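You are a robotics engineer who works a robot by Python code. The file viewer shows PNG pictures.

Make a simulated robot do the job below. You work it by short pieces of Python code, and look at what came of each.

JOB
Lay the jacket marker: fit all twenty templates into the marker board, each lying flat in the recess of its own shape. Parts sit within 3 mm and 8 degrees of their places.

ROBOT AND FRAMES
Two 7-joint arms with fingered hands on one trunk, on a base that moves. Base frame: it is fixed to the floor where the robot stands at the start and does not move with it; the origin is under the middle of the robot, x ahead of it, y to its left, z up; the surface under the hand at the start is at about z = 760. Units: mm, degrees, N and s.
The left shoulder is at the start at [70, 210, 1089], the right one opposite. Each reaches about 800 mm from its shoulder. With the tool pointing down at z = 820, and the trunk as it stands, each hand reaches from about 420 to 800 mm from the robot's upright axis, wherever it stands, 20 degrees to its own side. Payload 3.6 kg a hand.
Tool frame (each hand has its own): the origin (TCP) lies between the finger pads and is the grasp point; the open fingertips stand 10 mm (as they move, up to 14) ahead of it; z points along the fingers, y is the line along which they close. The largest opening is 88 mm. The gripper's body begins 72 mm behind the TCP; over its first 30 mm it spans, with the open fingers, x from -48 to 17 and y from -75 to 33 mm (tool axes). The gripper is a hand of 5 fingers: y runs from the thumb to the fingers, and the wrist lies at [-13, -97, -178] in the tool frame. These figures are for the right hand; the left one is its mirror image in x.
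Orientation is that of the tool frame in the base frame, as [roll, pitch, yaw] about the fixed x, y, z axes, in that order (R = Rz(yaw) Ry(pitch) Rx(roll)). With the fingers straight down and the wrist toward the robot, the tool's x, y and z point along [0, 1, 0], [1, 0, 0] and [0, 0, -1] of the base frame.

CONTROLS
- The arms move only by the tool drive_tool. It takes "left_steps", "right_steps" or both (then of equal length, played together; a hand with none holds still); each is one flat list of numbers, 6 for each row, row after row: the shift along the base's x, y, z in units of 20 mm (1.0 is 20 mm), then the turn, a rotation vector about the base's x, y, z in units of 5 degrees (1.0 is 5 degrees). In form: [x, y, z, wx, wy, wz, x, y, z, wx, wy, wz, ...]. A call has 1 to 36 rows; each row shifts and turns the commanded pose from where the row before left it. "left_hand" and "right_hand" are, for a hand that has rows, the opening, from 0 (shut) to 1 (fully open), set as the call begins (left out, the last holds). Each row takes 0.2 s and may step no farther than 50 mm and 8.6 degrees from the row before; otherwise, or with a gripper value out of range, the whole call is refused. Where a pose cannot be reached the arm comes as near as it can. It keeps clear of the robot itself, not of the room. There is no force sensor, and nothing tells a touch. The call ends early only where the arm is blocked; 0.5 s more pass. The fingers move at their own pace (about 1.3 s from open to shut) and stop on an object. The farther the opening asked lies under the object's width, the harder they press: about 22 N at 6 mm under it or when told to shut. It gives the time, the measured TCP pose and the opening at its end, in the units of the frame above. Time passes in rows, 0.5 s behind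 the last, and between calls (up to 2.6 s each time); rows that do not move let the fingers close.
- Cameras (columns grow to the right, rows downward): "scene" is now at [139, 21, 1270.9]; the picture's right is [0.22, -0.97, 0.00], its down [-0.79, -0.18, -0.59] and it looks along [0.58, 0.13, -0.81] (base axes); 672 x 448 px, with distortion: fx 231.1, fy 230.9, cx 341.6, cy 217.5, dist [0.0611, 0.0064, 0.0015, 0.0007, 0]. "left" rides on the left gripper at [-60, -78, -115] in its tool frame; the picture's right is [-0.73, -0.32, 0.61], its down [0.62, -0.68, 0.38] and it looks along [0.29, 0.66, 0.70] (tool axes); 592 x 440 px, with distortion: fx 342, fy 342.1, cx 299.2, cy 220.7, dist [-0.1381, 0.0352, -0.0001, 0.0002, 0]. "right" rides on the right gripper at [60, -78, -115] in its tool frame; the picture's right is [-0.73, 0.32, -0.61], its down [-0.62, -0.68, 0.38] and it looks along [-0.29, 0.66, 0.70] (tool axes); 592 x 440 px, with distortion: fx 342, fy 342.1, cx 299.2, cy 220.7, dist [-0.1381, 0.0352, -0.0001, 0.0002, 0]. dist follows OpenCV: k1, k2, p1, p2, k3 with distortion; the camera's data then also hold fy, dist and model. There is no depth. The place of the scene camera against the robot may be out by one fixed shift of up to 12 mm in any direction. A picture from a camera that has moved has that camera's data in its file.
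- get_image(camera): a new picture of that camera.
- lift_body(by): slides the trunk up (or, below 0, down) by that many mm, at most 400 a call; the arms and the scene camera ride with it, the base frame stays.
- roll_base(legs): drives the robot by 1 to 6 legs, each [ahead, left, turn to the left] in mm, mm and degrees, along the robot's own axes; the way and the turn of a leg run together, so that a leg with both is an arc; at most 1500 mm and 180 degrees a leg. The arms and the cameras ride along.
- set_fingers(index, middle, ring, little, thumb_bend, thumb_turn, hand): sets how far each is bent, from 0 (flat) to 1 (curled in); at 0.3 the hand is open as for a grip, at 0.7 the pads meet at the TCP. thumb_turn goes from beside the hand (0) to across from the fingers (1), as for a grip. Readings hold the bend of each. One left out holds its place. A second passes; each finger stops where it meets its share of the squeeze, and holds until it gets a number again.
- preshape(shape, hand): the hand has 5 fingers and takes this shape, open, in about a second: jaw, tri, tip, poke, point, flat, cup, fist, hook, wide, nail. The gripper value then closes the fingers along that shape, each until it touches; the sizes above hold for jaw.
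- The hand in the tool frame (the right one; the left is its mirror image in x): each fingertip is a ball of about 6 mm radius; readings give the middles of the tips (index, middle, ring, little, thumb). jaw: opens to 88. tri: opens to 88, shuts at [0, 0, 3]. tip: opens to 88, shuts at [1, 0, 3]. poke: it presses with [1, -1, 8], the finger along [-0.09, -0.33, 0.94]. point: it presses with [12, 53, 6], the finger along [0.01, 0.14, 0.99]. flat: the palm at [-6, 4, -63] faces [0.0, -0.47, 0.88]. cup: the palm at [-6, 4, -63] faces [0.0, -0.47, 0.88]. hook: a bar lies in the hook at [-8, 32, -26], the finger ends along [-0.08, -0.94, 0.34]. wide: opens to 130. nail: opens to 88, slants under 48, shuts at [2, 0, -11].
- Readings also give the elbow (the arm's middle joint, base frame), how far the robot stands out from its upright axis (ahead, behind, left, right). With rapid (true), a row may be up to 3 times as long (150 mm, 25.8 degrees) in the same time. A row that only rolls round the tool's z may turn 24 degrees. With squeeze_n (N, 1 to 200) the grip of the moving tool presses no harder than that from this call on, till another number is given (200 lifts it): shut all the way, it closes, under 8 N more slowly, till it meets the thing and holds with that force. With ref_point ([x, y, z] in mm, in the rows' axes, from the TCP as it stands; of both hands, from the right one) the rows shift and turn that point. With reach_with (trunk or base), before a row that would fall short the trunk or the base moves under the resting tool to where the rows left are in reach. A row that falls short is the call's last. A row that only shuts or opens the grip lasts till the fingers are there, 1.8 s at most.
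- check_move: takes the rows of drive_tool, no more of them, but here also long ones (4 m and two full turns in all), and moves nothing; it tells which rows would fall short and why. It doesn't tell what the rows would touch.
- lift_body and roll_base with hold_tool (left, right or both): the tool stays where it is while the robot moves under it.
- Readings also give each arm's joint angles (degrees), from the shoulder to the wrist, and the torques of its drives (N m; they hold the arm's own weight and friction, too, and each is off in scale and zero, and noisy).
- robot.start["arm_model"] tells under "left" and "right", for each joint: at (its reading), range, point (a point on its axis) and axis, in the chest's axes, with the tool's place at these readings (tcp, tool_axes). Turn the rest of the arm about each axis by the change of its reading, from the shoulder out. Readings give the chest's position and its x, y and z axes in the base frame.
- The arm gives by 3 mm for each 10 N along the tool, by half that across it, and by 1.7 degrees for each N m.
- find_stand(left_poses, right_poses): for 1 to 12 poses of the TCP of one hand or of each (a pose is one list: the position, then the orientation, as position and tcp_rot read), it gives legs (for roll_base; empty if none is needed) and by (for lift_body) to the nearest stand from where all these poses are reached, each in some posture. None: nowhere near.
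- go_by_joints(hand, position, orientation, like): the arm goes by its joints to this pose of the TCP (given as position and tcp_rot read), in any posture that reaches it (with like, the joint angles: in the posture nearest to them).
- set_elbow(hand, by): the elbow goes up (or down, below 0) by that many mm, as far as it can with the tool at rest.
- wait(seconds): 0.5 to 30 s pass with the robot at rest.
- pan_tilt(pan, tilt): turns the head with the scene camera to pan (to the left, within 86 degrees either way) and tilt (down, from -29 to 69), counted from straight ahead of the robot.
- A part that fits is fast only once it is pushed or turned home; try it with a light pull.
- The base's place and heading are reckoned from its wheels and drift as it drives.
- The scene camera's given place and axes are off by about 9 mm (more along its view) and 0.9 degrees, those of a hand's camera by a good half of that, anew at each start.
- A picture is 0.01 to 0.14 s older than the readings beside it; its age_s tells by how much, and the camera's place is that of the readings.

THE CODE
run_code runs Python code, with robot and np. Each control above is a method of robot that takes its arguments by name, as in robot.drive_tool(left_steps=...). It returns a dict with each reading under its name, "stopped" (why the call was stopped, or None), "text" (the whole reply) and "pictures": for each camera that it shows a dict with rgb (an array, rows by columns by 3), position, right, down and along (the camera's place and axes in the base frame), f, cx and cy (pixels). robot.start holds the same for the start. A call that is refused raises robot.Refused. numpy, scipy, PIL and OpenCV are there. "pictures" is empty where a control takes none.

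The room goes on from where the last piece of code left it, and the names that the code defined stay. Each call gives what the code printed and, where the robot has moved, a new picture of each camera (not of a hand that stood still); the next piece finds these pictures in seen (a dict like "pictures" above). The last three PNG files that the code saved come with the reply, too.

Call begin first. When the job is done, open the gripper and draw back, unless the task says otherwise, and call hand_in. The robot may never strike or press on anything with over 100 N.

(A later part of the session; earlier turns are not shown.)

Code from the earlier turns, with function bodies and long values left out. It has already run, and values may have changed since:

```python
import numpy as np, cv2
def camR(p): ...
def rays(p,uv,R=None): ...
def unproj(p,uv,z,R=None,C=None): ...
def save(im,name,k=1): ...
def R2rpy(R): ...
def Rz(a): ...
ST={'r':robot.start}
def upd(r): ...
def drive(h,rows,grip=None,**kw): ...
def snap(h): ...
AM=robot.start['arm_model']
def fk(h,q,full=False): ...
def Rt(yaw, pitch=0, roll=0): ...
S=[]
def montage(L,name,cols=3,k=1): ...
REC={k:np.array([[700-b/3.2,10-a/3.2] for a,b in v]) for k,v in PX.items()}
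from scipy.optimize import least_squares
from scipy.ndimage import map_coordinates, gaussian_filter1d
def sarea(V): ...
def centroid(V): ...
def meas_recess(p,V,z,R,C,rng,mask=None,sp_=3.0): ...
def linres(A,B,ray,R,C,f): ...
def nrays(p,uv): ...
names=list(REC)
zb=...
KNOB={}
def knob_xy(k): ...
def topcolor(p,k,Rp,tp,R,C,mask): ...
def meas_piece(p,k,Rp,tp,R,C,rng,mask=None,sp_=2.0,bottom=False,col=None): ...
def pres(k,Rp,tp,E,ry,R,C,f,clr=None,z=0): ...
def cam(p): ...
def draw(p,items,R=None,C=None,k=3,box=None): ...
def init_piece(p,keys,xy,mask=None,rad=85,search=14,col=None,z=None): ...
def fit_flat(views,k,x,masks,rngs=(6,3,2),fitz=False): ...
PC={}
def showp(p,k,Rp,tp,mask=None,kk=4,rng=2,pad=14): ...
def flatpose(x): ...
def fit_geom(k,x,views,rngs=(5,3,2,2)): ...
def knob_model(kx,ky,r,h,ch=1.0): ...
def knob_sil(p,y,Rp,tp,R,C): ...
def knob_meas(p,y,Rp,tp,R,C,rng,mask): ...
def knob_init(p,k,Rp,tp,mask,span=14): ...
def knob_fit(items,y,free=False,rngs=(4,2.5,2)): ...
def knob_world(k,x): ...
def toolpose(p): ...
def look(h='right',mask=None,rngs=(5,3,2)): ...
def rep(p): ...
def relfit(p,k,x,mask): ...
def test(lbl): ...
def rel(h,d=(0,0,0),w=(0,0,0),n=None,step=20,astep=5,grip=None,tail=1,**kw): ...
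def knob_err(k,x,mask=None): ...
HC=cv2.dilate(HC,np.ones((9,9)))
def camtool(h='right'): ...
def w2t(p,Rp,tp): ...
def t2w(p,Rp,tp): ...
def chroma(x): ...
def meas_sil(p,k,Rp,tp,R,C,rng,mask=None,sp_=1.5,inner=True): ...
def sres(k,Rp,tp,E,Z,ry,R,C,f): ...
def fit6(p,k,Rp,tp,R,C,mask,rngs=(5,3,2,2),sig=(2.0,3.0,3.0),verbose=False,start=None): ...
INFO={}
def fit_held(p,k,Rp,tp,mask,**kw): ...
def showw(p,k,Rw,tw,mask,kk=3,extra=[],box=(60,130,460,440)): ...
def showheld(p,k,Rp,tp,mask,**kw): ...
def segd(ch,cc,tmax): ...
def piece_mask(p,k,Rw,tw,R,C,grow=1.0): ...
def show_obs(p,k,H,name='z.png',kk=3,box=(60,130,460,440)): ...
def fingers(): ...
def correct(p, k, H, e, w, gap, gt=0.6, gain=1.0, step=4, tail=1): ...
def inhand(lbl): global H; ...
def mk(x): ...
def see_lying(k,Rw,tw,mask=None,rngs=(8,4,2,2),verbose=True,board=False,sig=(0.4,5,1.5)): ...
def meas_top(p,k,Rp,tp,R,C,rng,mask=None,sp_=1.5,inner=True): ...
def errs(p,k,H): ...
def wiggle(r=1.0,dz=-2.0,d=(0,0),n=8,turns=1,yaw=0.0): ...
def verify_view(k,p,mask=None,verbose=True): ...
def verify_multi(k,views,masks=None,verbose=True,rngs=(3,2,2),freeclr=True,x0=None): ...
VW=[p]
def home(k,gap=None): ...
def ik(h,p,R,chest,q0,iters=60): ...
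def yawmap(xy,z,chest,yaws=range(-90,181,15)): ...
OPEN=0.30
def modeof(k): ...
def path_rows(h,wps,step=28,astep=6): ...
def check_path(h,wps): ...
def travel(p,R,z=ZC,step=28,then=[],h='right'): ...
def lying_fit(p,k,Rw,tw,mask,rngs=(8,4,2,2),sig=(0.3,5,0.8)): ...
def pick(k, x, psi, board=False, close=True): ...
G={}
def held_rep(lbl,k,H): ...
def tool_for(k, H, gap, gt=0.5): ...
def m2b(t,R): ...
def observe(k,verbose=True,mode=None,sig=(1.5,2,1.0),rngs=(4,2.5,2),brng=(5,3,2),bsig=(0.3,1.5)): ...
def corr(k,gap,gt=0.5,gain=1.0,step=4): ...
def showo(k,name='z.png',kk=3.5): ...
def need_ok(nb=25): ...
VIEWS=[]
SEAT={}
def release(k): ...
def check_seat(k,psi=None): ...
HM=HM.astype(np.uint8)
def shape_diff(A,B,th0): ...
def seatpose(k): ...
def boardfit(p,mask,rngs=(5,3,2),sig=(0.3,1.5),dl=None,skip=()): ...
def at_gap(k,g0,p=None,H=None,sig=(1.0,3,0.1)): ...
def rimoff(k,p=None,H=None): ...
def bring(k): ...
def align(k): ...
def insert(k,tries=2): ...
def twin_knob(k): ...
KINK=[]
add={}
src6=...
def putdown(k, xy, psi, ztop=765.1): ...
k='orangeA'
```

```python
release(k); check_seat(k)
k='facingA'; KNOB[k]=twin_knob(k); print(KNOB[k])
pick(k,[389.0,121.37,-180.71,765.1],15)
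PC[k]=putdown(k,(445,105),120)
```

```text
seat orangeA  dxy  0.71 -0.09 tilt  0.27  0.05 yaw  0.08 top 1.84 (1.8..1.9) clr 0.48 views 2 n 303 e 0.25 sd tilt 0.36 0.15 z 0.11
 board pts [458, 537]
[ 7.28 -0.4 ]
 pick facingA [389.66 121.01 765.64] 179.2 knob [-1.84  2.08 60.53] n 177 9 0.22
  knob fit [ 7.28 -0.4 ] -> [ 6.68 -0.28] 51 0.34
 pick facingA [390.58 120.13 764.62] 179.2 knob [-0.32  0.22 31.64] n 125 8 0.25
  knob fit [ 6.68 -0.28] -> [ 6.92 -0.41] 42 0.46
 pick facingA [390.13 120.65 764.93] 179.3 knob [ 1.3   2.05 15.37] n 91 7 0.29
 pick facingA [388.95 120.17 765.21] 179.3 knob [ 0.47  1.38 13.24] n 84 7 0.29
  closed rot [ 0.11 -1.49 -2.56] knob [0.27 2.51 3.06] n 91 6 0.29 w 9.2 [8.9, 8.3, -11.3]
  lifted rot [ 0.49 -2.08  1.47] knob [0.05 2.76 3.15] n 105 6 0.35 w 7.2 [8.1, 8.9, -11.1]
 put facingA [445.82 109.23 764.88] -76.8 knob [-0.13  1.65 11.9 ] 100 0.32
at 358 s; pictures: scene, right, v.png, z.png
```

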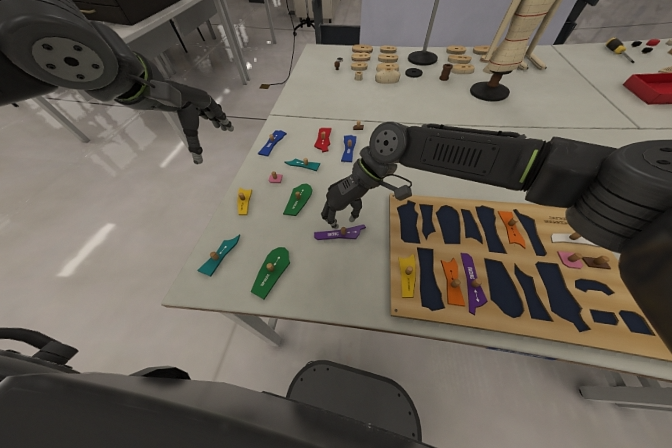

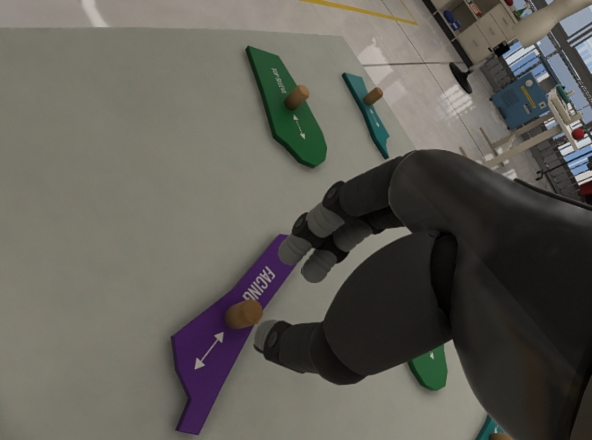

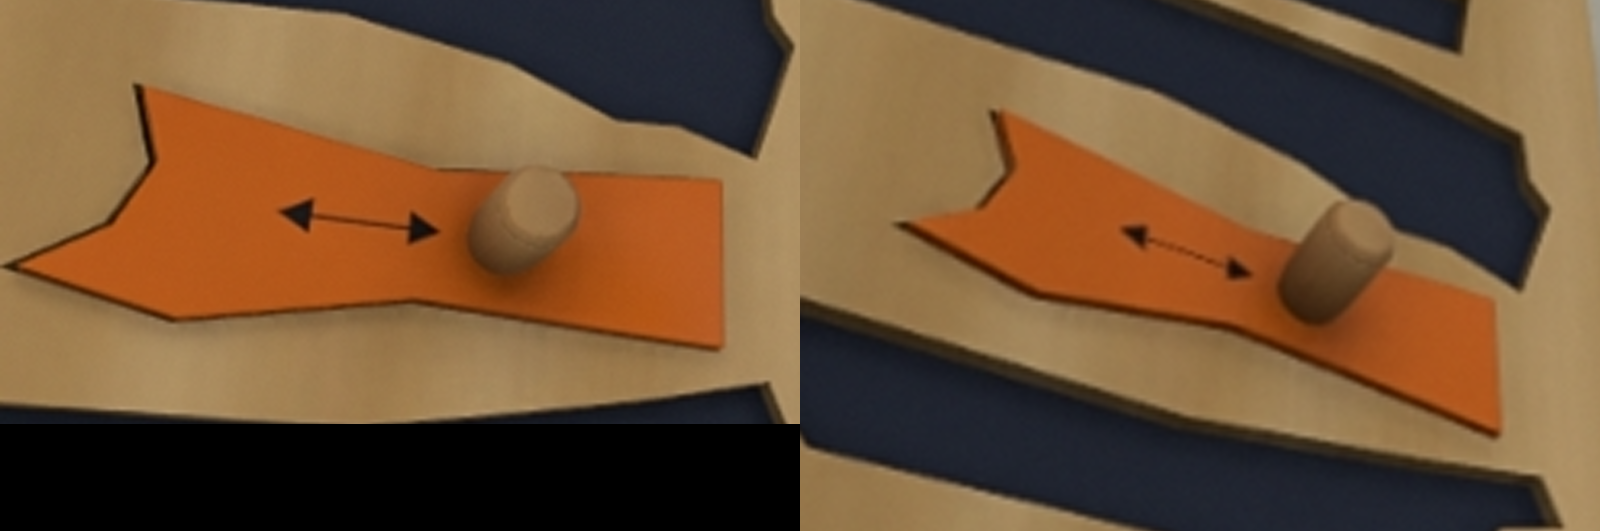

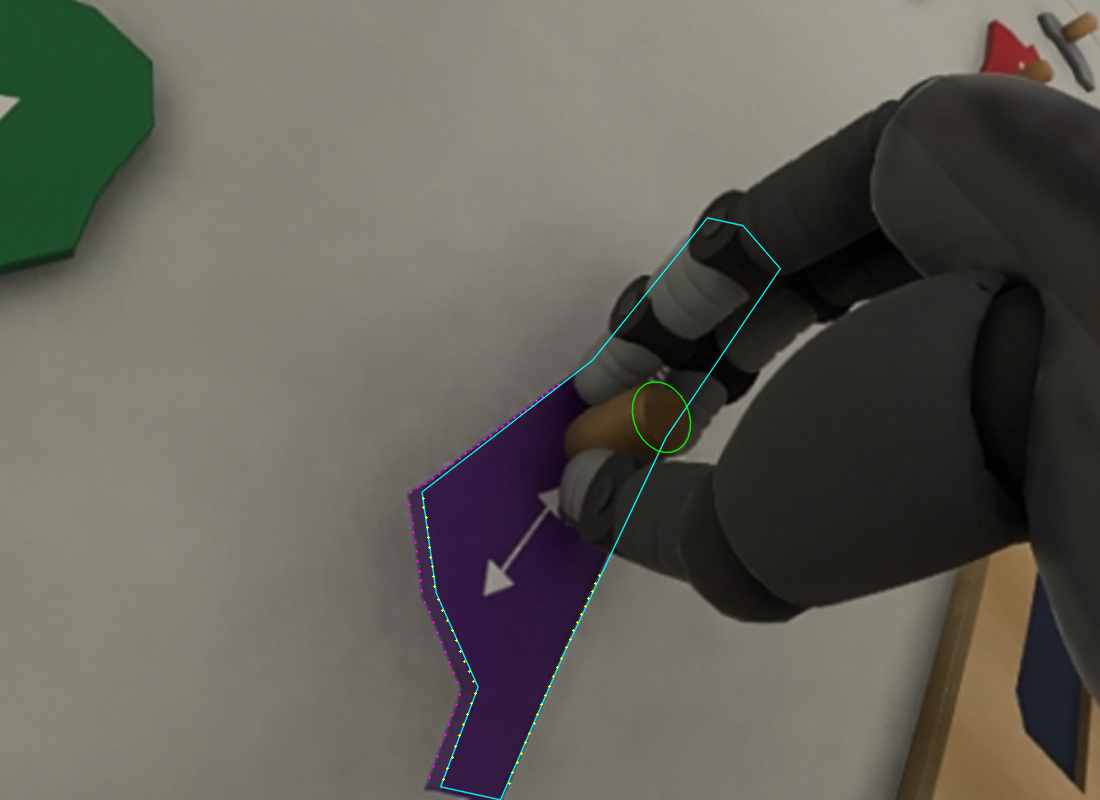

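```python
pick(k,PC[k],-10,refk=False); bring(k); align(k); print(insert(k))
```

```text
pick facingA [447.24 108.9  765.2 ] -76.7 knob [-2.1  -0.69 58.18] n 158 10 0.11
 pick facingA [446.33 108.06 765.02] -76.8 knob [ 0.5   0.72 31.38] n 130 9 0.13
 pick facingA [446.49 107.98 765.41] -76.7 knob [ 0.83  2.26 15.17] n 111 7 0.11
 pick facingA [446.63 109.55 765.68] -76.7 knob [-0.36  1.53 13.94] n 113 7 0.11
  closed rot [ 0.07 -0.09  6.63] knob [-3.19 -1.75  3.95] n 7 2 0.19 w 9.1 [8.5, 11.2, -7.0]
  lifted rot [-2.81 -0.78  0.88] knob [-0.97  2.96  3.98] n 102 6 0.17 w 9.6 [9.2, 10.5, -7.8]
 place yaw 67.7
 obs sil err [ 0.41 -0.84 21.52] rot [ 0.99 -3.76  2.  ] knob [-0.3   2.06  4.03] n 86 6 0.34 board 557 0.08 tz 812.7
 obs sil err [ 0.7  -0.3   6.76] rot [ 1.39 -3.33  2.01] knob [-0.4   1.09  4.14] n 63 6 0.39 board 479 0.09 tz 798.0
 obs sil err [-0.98  0.06  3.04] rot [-0.25  0.1   0.16] knob [0.05 1.68 4.02] n 96 6 0.15 board 436 0.09 tz 794.3
 obs sil err [-0.91 -0.01  3.01] rot [ 0.25 -1.68 -0.03] knob [0.33 1.31 4.07] n 97 6 0.18 board 437 0.09 tz 794.2
 obs sil err [0.3  0.72 2.45] rot [ 0.23 -2.62 -0.08] knob [0.14 1.43 4.06] n 91 6 0.13 board 433 0.1 tz 793.7
 obs top err [0.42 0.36 0.71] rot [-5.92 -3.35  0.31] knob [1.3  2.44 4.28] n 90 5 0.24 board 438 0.09 tz 792.1
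 obs top err [ 0.21  0.13 -0.06] rot [-6.28 -2.49  0.45] knob [1.38 2.54 4.3 ] n 91 6 0.18 board 429 0.09 tz 791.3
 obs top err [-1.08  0.21 -3.  ] rot [-3.7   0.47  0.23] knob [1.21 2.56 4.17] n 89 5 0.17 board 419 0.09 tz 788.3
 rim {6: 0.27} low [-5.1 -4.6 -4.2 -3.2 -2.3 -2.1 -1.3 -1.7 -2.6 -3.5 -4.5]
 at gap -0.5 err [-0.77 -0.18 -0.48] rot [-2.4  -2.15 -0.41] knob [1.41 1.54 1.72] n 89 0.3
 obs top err [-0.88 -0.22 -1.55] rot [-3.26 -0.51 -0.15] knob [1.51 1.29 1.68] n 87 5 0.33 board 410 0.08 tz 787.2
 obs top err [-0.3  -0.06 -3.66] rot [-1.47  1.58  0.13] knob [1.27 2.03 1.38] n 90 5 0.22 board 405 0.1 tz 784.9
 rim {5: 0.11, 6: 0.23} low [-5.8 -5.7 -5.2 -4.7 -4.1 -3.  -1.5 -1.4 -1.7 -3.5 -5. ]
True
at 388 s; pictures: scene, right, z.png
```

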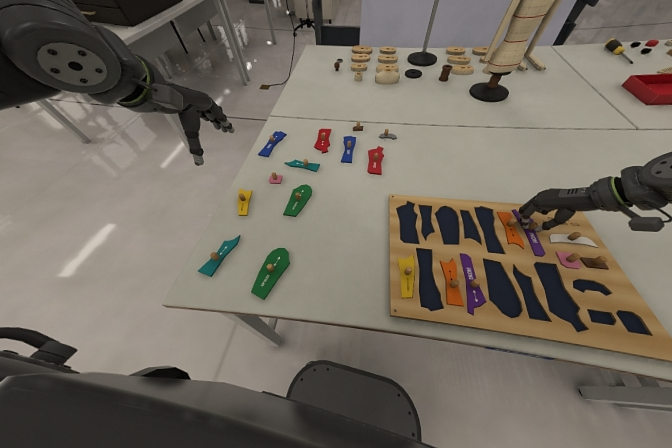

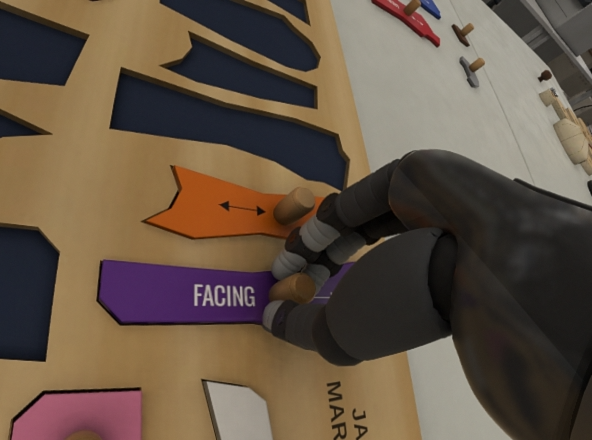

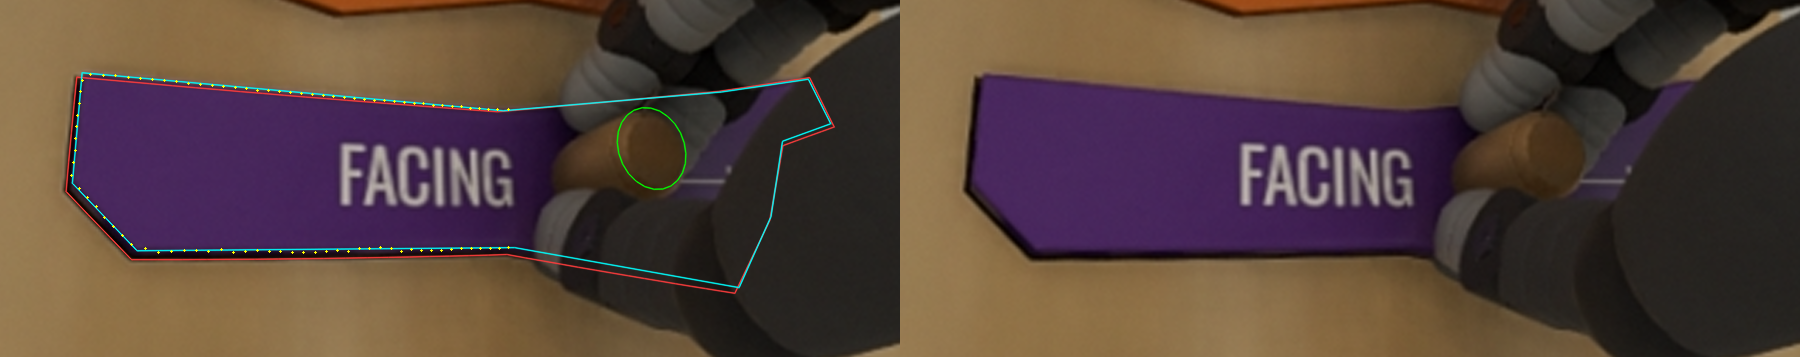

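```python
release(k); check_seat(k)
travel([420,-150,900],Rt(100,20),z=860)
pa=snap('right')
r=upd(robot.pan_tilt(pan=20,tilt=69)); print(r['pictures'].keys(), r['stands out'])
pb=snap('scene')
montage([pa,pb],'m.png',2,1.4)
```

```text
seat facingA  dxy -0.36 -0.15 tilt -0.76 -0.05 yaw -0.07 top 1.73 (1.4..2.0) clr 0.40 views 2 n 338 e 0.27 sd tilt 0.37 0.14 z 0.10
 board pts [403, 414]
dict_keys([]) [515.0, 267.0, 584.0, 496.0]
at 400 s; pictures: scene, right, v.png, m.png
```

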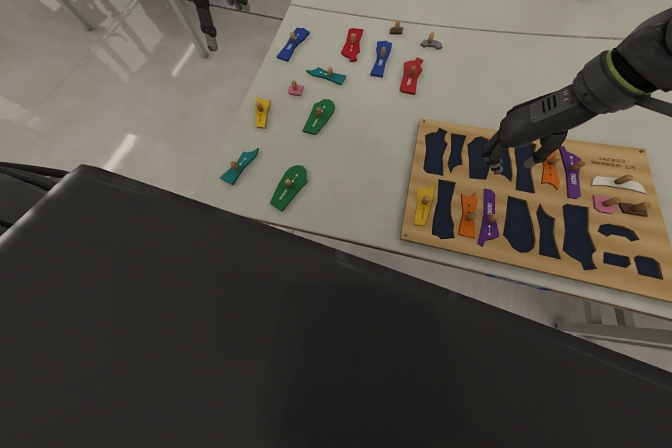

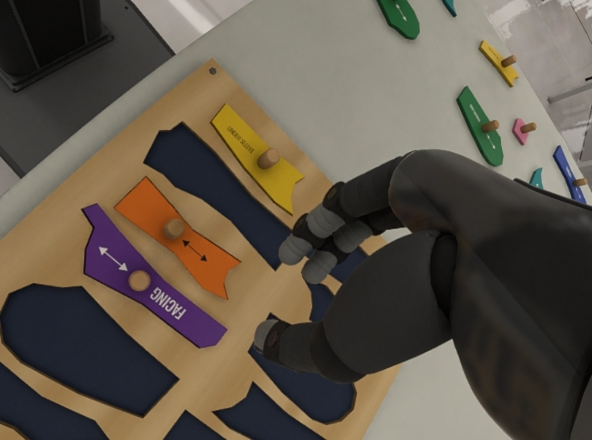

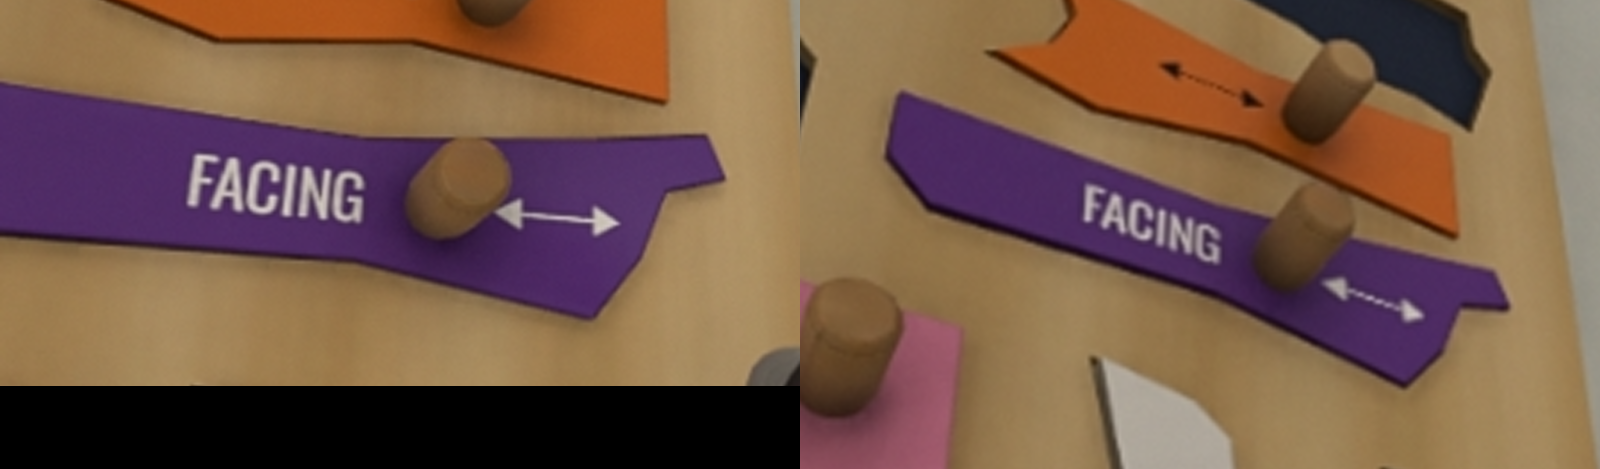

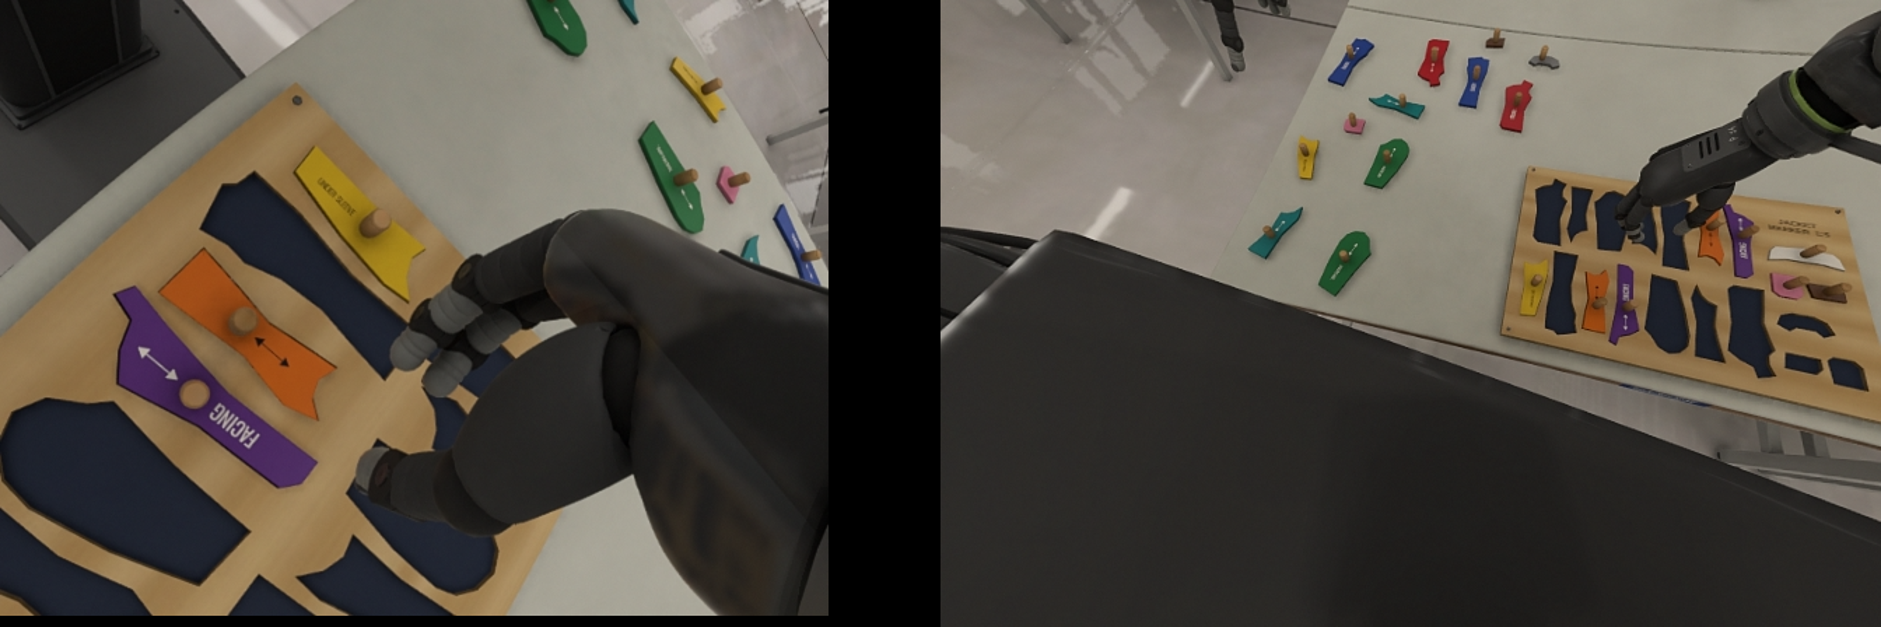

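```python
upd(robot.pan_tilt(pan=13,tilt=53.6))
LV=[]
for q,a in [([300,600,960],(-80,-10,0)),([200,600,900],(-110,-25,0))]:
    t=check_path('left',[(q,Rt(*a))]); print(t)
    if t.startswith('every'):
        drive('left',path_rows('left',[(q,Rt(*a))])+[[0]*6]); LV.append(snap('left'))
print(ST['r']['left_joint angles'],ST['r']['left_elbow'])
if LV: montage(LV,'m.png',2,1.5)
```

```text
left hand would fall short: row 5, 6 (row 5: joint 5, 6 at its end (1 is at the shoulder); short by 14.0 mm and 3.0 degrees; no clear posture reaches the last pose from here; it does with the base 71.0 mm ahead and 71.0 to the left and the trunk moved by 150.0; it does with the tool turned by [30.0, 5.0, 0.0] degrees about the base axes; with reach_with the robot looks for a place from which the rows are in reach)
left hand would fall short: row 5, 6, 7, 8 (row 5: joint 5, 6 at its end (1 is at the shoulder); short by 9.0 mm and 3.0 degrees; no clear posture reaches the last pose from here; it does with the base 141.0 mm ahead and 141.0 to the left and the trunk moved by 150.0; it does with the tool turned by [28.0, -10.0, 0.0] degrees about the base axes; with reach_with the robot looks for a place from which the rows are in reach)
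[-11.3, 97.3, 23.3, 125.0, 79.0, -66.6, 41.7] [104.8, 513.5, 1132.8]
at 401 s; pictures: scene
```

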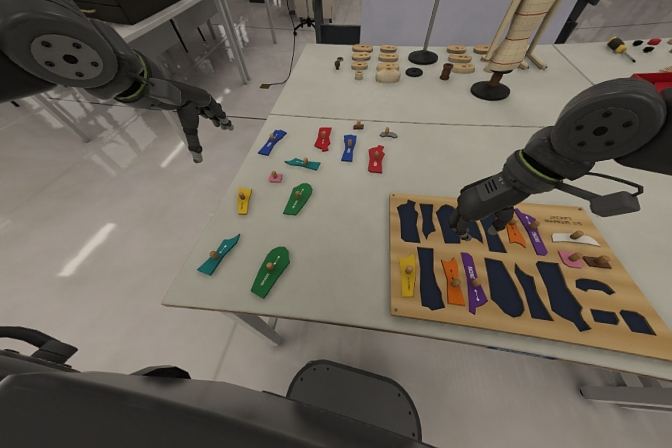

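```python
RV=[]
for q,a in [([350,-130,900],(135,0,-15)),([330,40,900],(150,0,-15)),([300,-250,900],(125,-10,-20))]:
    t=check_path('right',[(q,Rt(*a))]); print(t[:200])
    if t.startswith('every'):
        drive('right',path_rows('right',[(q,Rt(*a))])+[[0]*6]); RV.append(snap('right'))
if RV: montage(RV,'m.png',2,1.5)
```

```text
every row is in reach
every row is in reach
every row is in reach
at 410 s; pictures: scene, right, m.png
```

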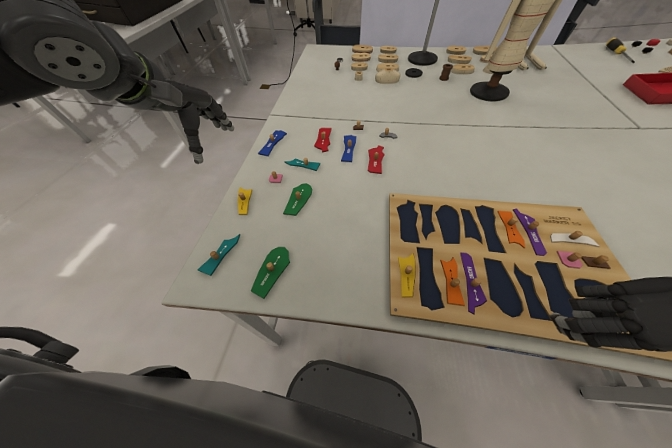

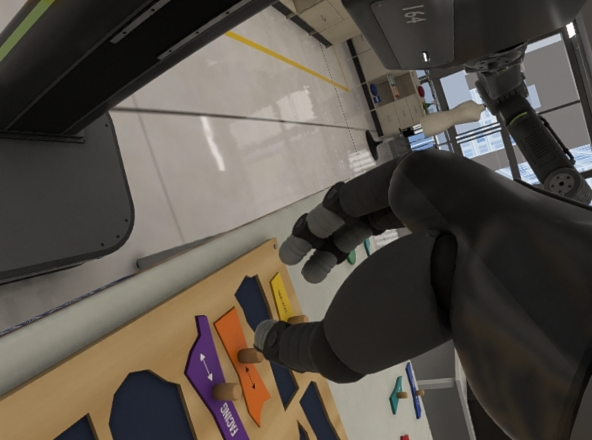

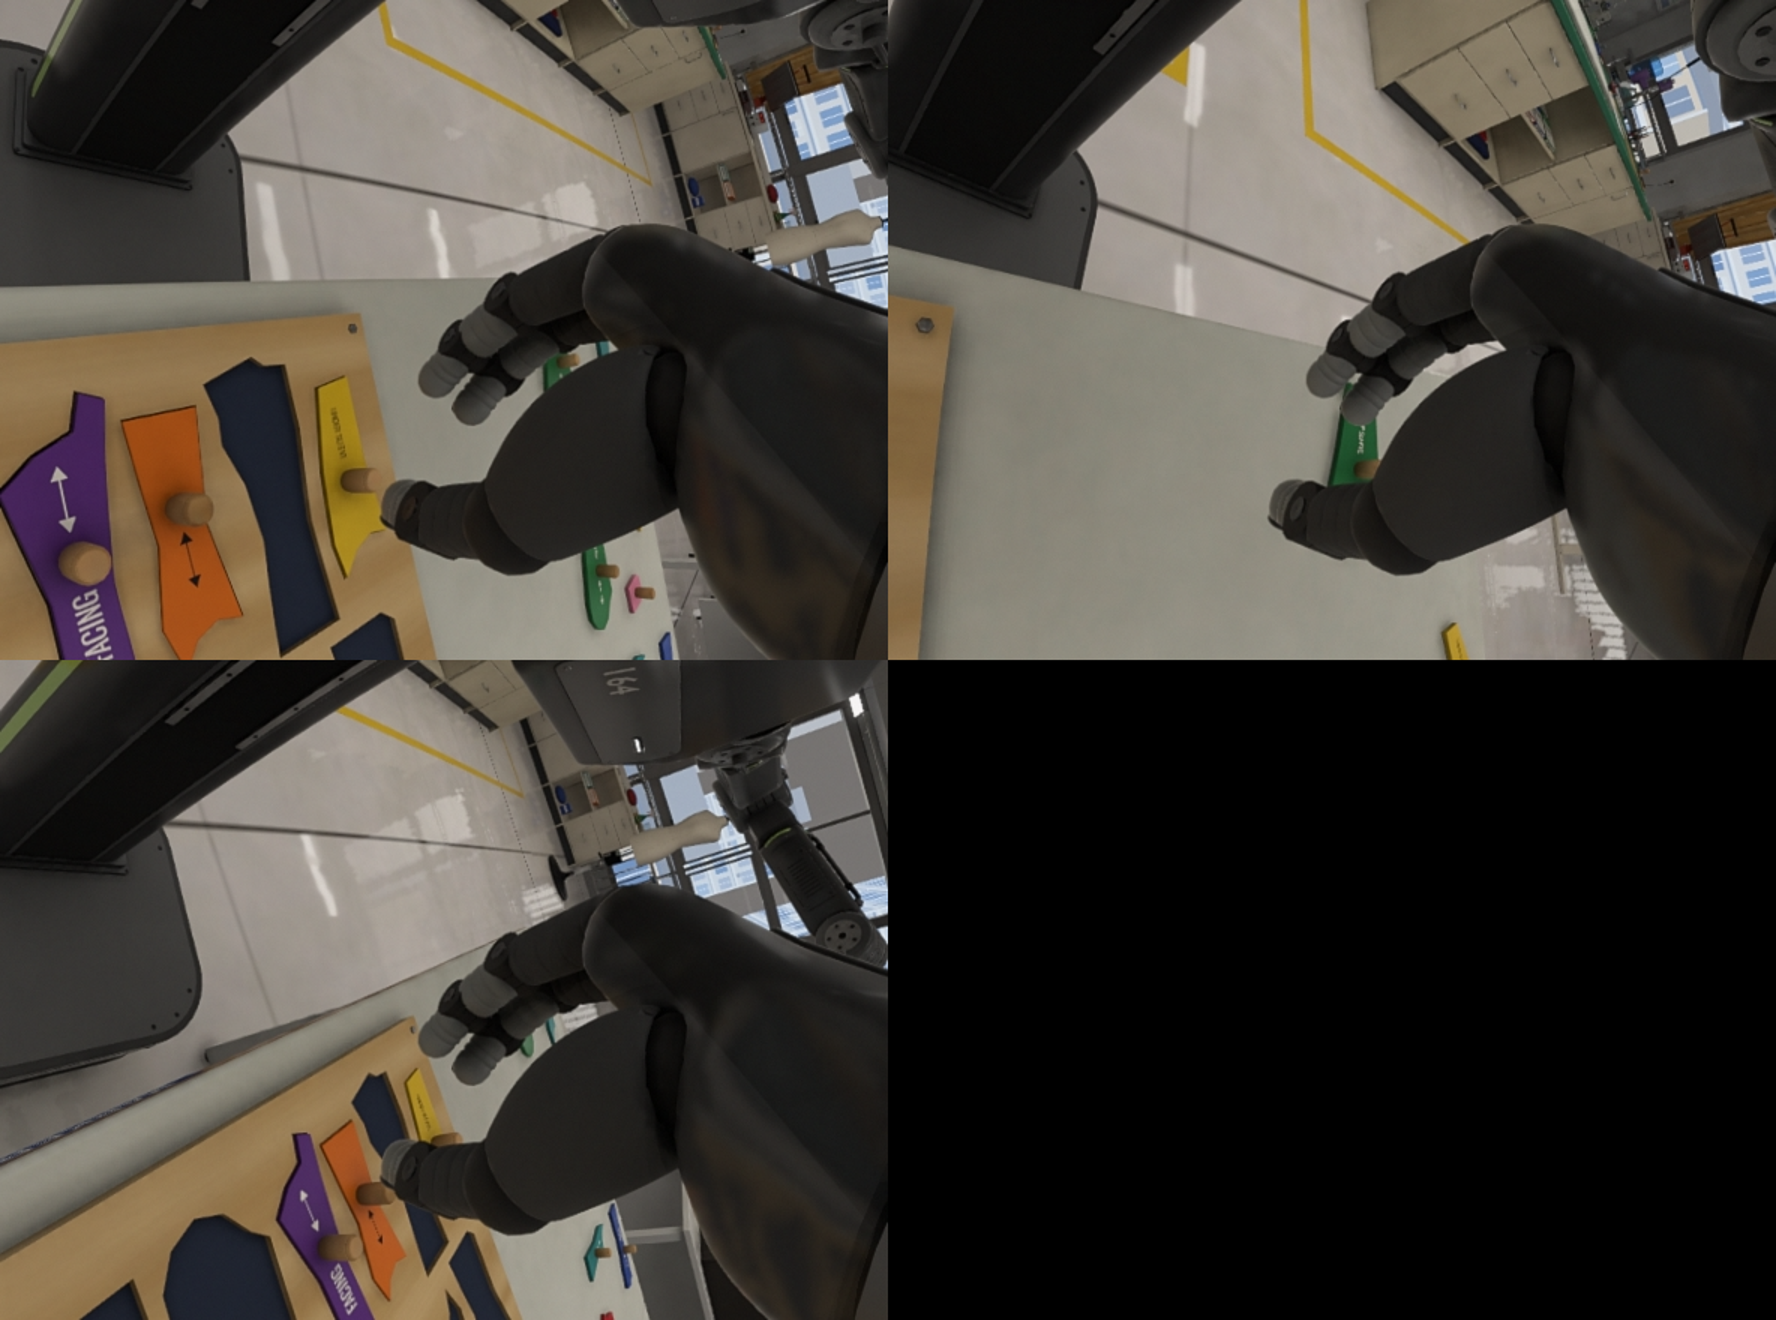

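```python
def tri(obs):
    A=np.zeros((3,3));b=np.zeros(3)
    for p,uv in obs:
        R,C=cam(p) if p.get('cam')=='right' else (camR(p),np.array(p['position']))
        d=rays(p,[uv],R)[0];d/=np.linalg.norm(d); M=np.eye(3)-np.outer(d,d);A+=M;b+=M@C
    return np.linalg.solve(A,b)
sc=robot.start['pictures']['scene']
print('column foot plate front-left',tri([(RV[0],(191/1.5,187/1.5)),(RV[1],((1032-888)/1.5,215/1.5)),(RV[2],(125/1.5,(872-660)/1.5))]))
print('leg foot',tri([(sc,(280,344)),(RV[2],(137,265))]),unproj(sc,[(280,344)],0),unproj(RV[2],[(137,265)],0,*cam(RV[2])))
print('right leg foot',unproj(sc,[(580,395),(600,398),(640,378),(605,372)],0))
for z in (150,200,250): print(z,unproj(RV[2],[(0,283),(100,253),(125,238),(134,215),(112,120)],z,*cam(RV[2]))[:,:2].round().tolist())
for z in (150,200,250): print(z,unproj(sc,[(287,395),(297,370),(320,360),(380,373),(410,392),(421,440)],z)[:,:2].round().tolist())
save(sc['rgb'][300:448,180:672],'z.png',3.5)
```

```text
column foot plate front-left [-57.75 127.36 243.59]
leg foot [254.64 341.45  34.99] [[249.69 348.75   0.  ]] [[262.31 370.59   0.  ]]
right leg foot [[  387.76  -925.93     0.  ]
 [  399.52  -994.13    -0.  ]
 [  519.12 -1169.92     0.  ]
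 [  502.75 -1052.36     0.  ]]
150 [[223.0, -81.0], [208.0, 156.0], [183.0, 242.0], [122.0, 292.0], [-171.0, 299.0]]
200 [[225.0, -99.0], [212.0, 123.0], [188.0, 204.0], [131.0, 251.0], [-144.0, 258.0]]
250 [[228.0, -117.0], [215.0, 91.0], [193.0, 166.0], [140.0, 211.0], [-117.0, 217.0]]
150 [[90.0, 220.0], [168.0, 209.0], [219.0, 130.0], [233.0, -113.0], [203.0, -229.0], [88.0, -268.0]]
200 [[92.0, 211.0], [167.0, 201.0], [216.0, 125.0], [229.0, -107.0], [200.0, -218.0], [90.0, -255.0]]
250 [[94.0, 202.0], [166.0, 193.0], [212.0, 120.0], [224.0, -101.0], [197.0, -207.0], [92.0, -242.0]]
at 410 s; pictures: z.png
```

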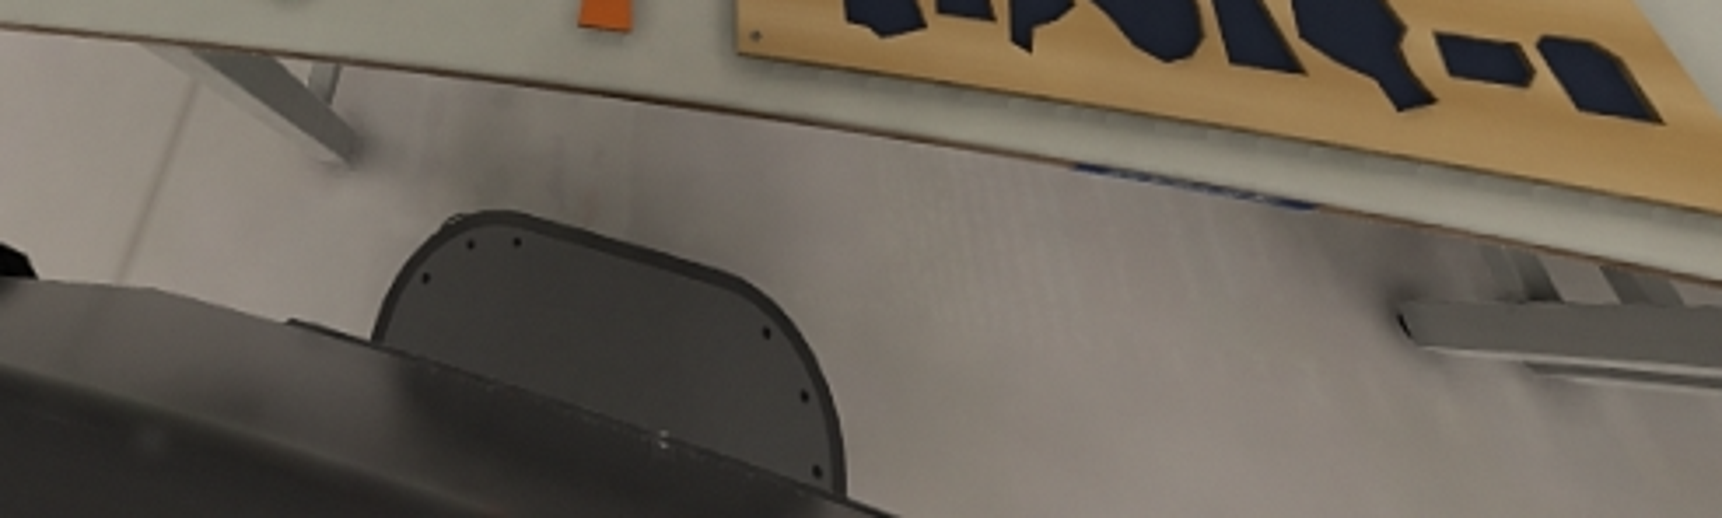

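```python
travel([430,-520,900],Rt(30),z=880)
upd(robot.preshape(shape='tri',hand='left'))
drive('left',[[0]*6],grip=OPEN)
SL=[]
poses=[([480,330,900],(0,20,-10)),([400,260,880],(-50,15,-10)),([560,250,880],(-30,20,-10)),([540,0,870],(-35,20,-10)),([500,-100,860],(-45,20,-10)),([400,-60,850],(-70,10,0)),([380,-120,860],(-100,10,0)),([450,-40,900],(-10,10,0)),([480,-60,830],(-60,0,0)),([400,-150,900],(-60,25,-10)),([450,-20,850],(-110,0,0))]
for q,a in poses:
    t=check_path('left',[(q,Rt(*a))])
    if not t.startswith('every'): print('skip',q,a,t[:150]); continue
    drive('left',path_rows('left',[(q,Rt(*a))])+[[0]*6]*2); SL.append(snap('left'))
montage(SL,'m.png',3)
```

```text
skip [540, 0, 870] (-35, 20, -10) left hand would fall short: row 2, 3, 4 (row 2: joint 1, 2 at its end (1 is at the shoulder); short by 19.0 mm and 0.0 degrees; another posture of the
skip [500, -100, 860] (-45, 20, -10) left hand would fall short: row 2, 3, 4, 5 (row 2: joint 1, 2 at its end (1 is at the shoulder); short by 24.0 mm and 1.0 degrees; another posture of 
skip [400, -60, 850] (-70, 10, 0) left hand would fall short: row 4, 5 (row 4: joint 1, 2 at its end (1 is at the shoulder); short by 68.0 mm and 8.0 degrees; another posture of the ar
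skip [380, -120, 860] (-100, 10, 0) left hand would fall short: row 3, 4, 5, 6 (row 3: joint 1, 2 at its end (1 is at the shoulder); short by 8.0 mm and 1.0 degrees; another posture of t
skip [450, -40, 900] (-10, 10, 0) left hand would fall short: row 3, 4 (row 3: joint 1, 2 at its end (1 is at the shoulder); short by 39.0 mm and 3.0 degrees; another posture of the ar
skip [480, -60, 830] (-60, 0, 0) left hand would fall short: row 3, 4, 5 (row 3: joint 1, 2 at its end (1 is at the shoulder); short by 21.0 mm and 2.0 degrees; another posture of the
skip [400, -150, 900] (-60, 25, -10) left hand would fall short: row 3, 4, 5, 6 (row 3: joint 1, 2 at its end (1 is at the shoulder); short by 48.0 mm and 4.0 degrees; another posture of 
skip [450, -20, 850] (-110, 0, 0) left hand would fall short: row 4, 5, 6 (row 4: joint 1, 2 at its end (1 is at the shoulder); short by 23.0 mm and 6.0 degrees; another posture of the
at 424 s; pictures: scene, right, left, m.png
```

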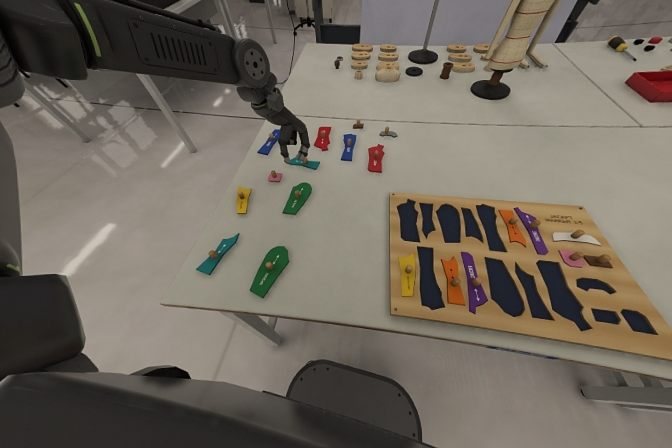

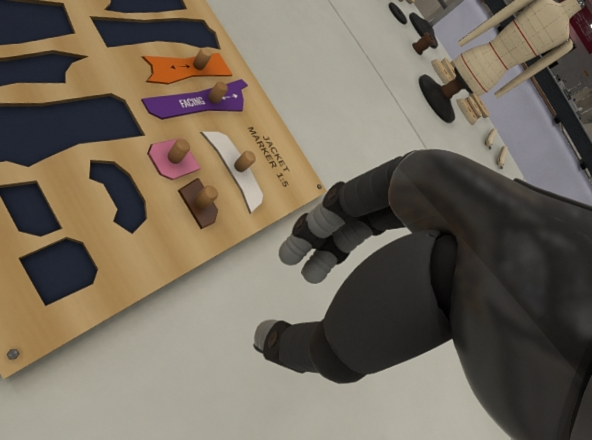

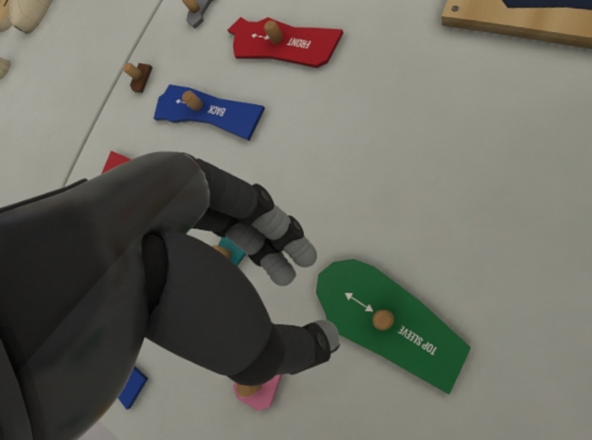

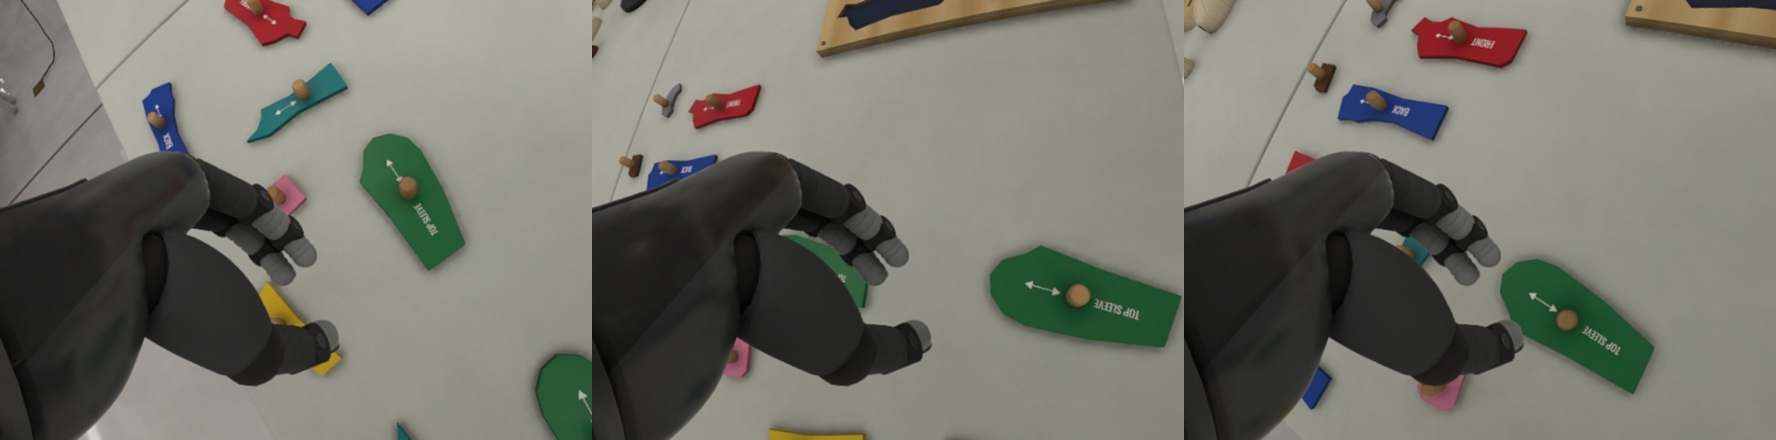

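```python
print(ST['r']['left_joint angles'],ST['r']['right_joint angles'],ST['r']['left_elbow'],ST['r']['right_elbow'])
chest=np.array(ST['r']['chest position'])
rs=np.random.RandomState(0); lim=np.array(AM['left']['range']); sols=[]
for i in range(30):
    q,er,mg=ik('left',[500,300,980],Rt(-30),chest,rs.uniform(lim[:,0],lim[:,1])*0.8,120)
    if er<2 and not any(np.abs(q-s).max()<15 for s in sols):
        sols.append(q); print(q.round(),round(mg),(fk('left',q,True)[2][3]+chest).round())
print('right',ik('right',[500,-300,980],Rt(30),chest,ST['r']['right_joint angles'],120))
```

```text
[-62.6, 138.0, 42.9, 81.9, 127.8, -50.8, -5.3] [71.0, 96.7, -74.8, 90.3, 117.2, -57.4, -44.4] [292.7, 401.7, 1177.4] [66.2, -516.9, 1093.9]
[-29. 114.  29. 110. 109. -44.   1.] 33 [ 159.  483. 1194.]
[-18. 144.  -3. 110. -11.  22. 136.] 3 [ 175.  391. 1311.]
[139. -15. 135. 110.  88.  64.  68.] 8 [ 281.  147. 1302.]
[ 139.  -16.  134.  110.  -91.  -66. -112.] 7 [ 283.  144. 1298.]
[ 93.  76. -80. 110.  92. -65.   5.] 16 [ 172.  499. 1096.]
right (array([ 93.36,  75.45, -80.55, 110.61,  91.54, -64.9 ,   6.25]), np.float64(0.02793829019355579), np.float64(16.100840777111614))
at 424 s; pictures: none, as the robot has not moved
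```

```python
drive('left',path_rows('left',[([500,340,1000],Rt(-25))])+[[0]*6]); print(ST['r']['left_joint angles'])
q,er,mg=ik('left',[500,340,1000],Rt(-25),chest,[93,76,-80,110,92,-65,5],120); print(q,er,mg)
try:
    r=upd(robot.go_by_joints(hand='left',position=[500,340,1000],orientation=[float(x) for x in R2rpy(Rt(-25))],like=[float(x) for x in q]))
    print(r['stopped'],r['left_joint angles'],r['left_position'],r['left_elbow'])
except robot.Refused as ex: print(ex)
```

```text
[-27.1, 108.4, 32.5, 106.8, 106.0, -52.1, 1.4]
[ 96.12  78.59 -80.22 106.7   93.35 -67.91   4.18] 0.0358759765453534 13.091151859486828
None [71.9, 77.8, -55.9, 108.2, 88.7, -69.9, 4.5] [500.0, 339.5, 1001.7] [157.4, 506.6, 1095.6]
at 430 s; pictures: scene, left
```

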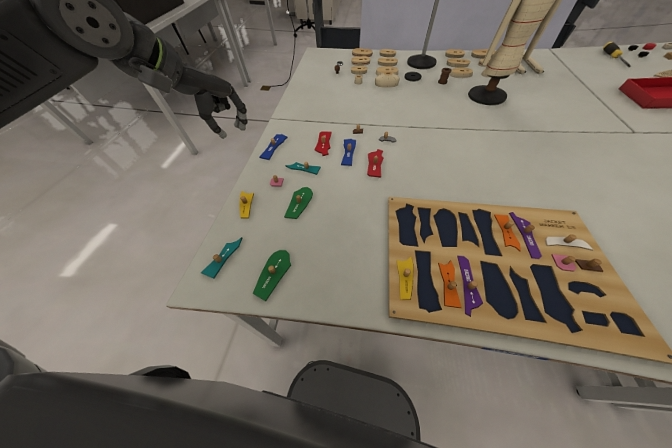

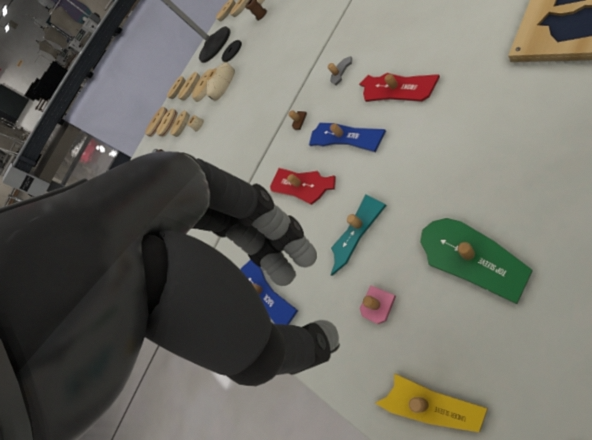

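```python
SL0=SL+[snap('left')]; SL=[]
poses=[([540,0,870],(-35,20,-10)),([500,-100,860],(-45,20,-10)),([400,-60,850],(-70,10,0)),([380,-120,860],(-100,10,0)),([450,-100,900],(-10,10,0)),([480,-60,830],(-60,0,0)),([400,-150,900],(-60,25,-10)),([450,-20,850],(-110,0,0)),([470,-120,850],(0,5,0)),([420,-130,830],(-50,0,-15))]
for q,a in poses:
    t=check_path('left',[(q,Rt(*a))])
    if not t.startswith('every'): print('skip',q,a,t[:150]); continue
    drive('left',path_rows('left',[(q,Rt(*a))])+[[0]*6]*2); SL.append(snap('left'))
montage(SL,'m.png',3)
```

```text
at 460 s; pictures: scene, left, m.png
```

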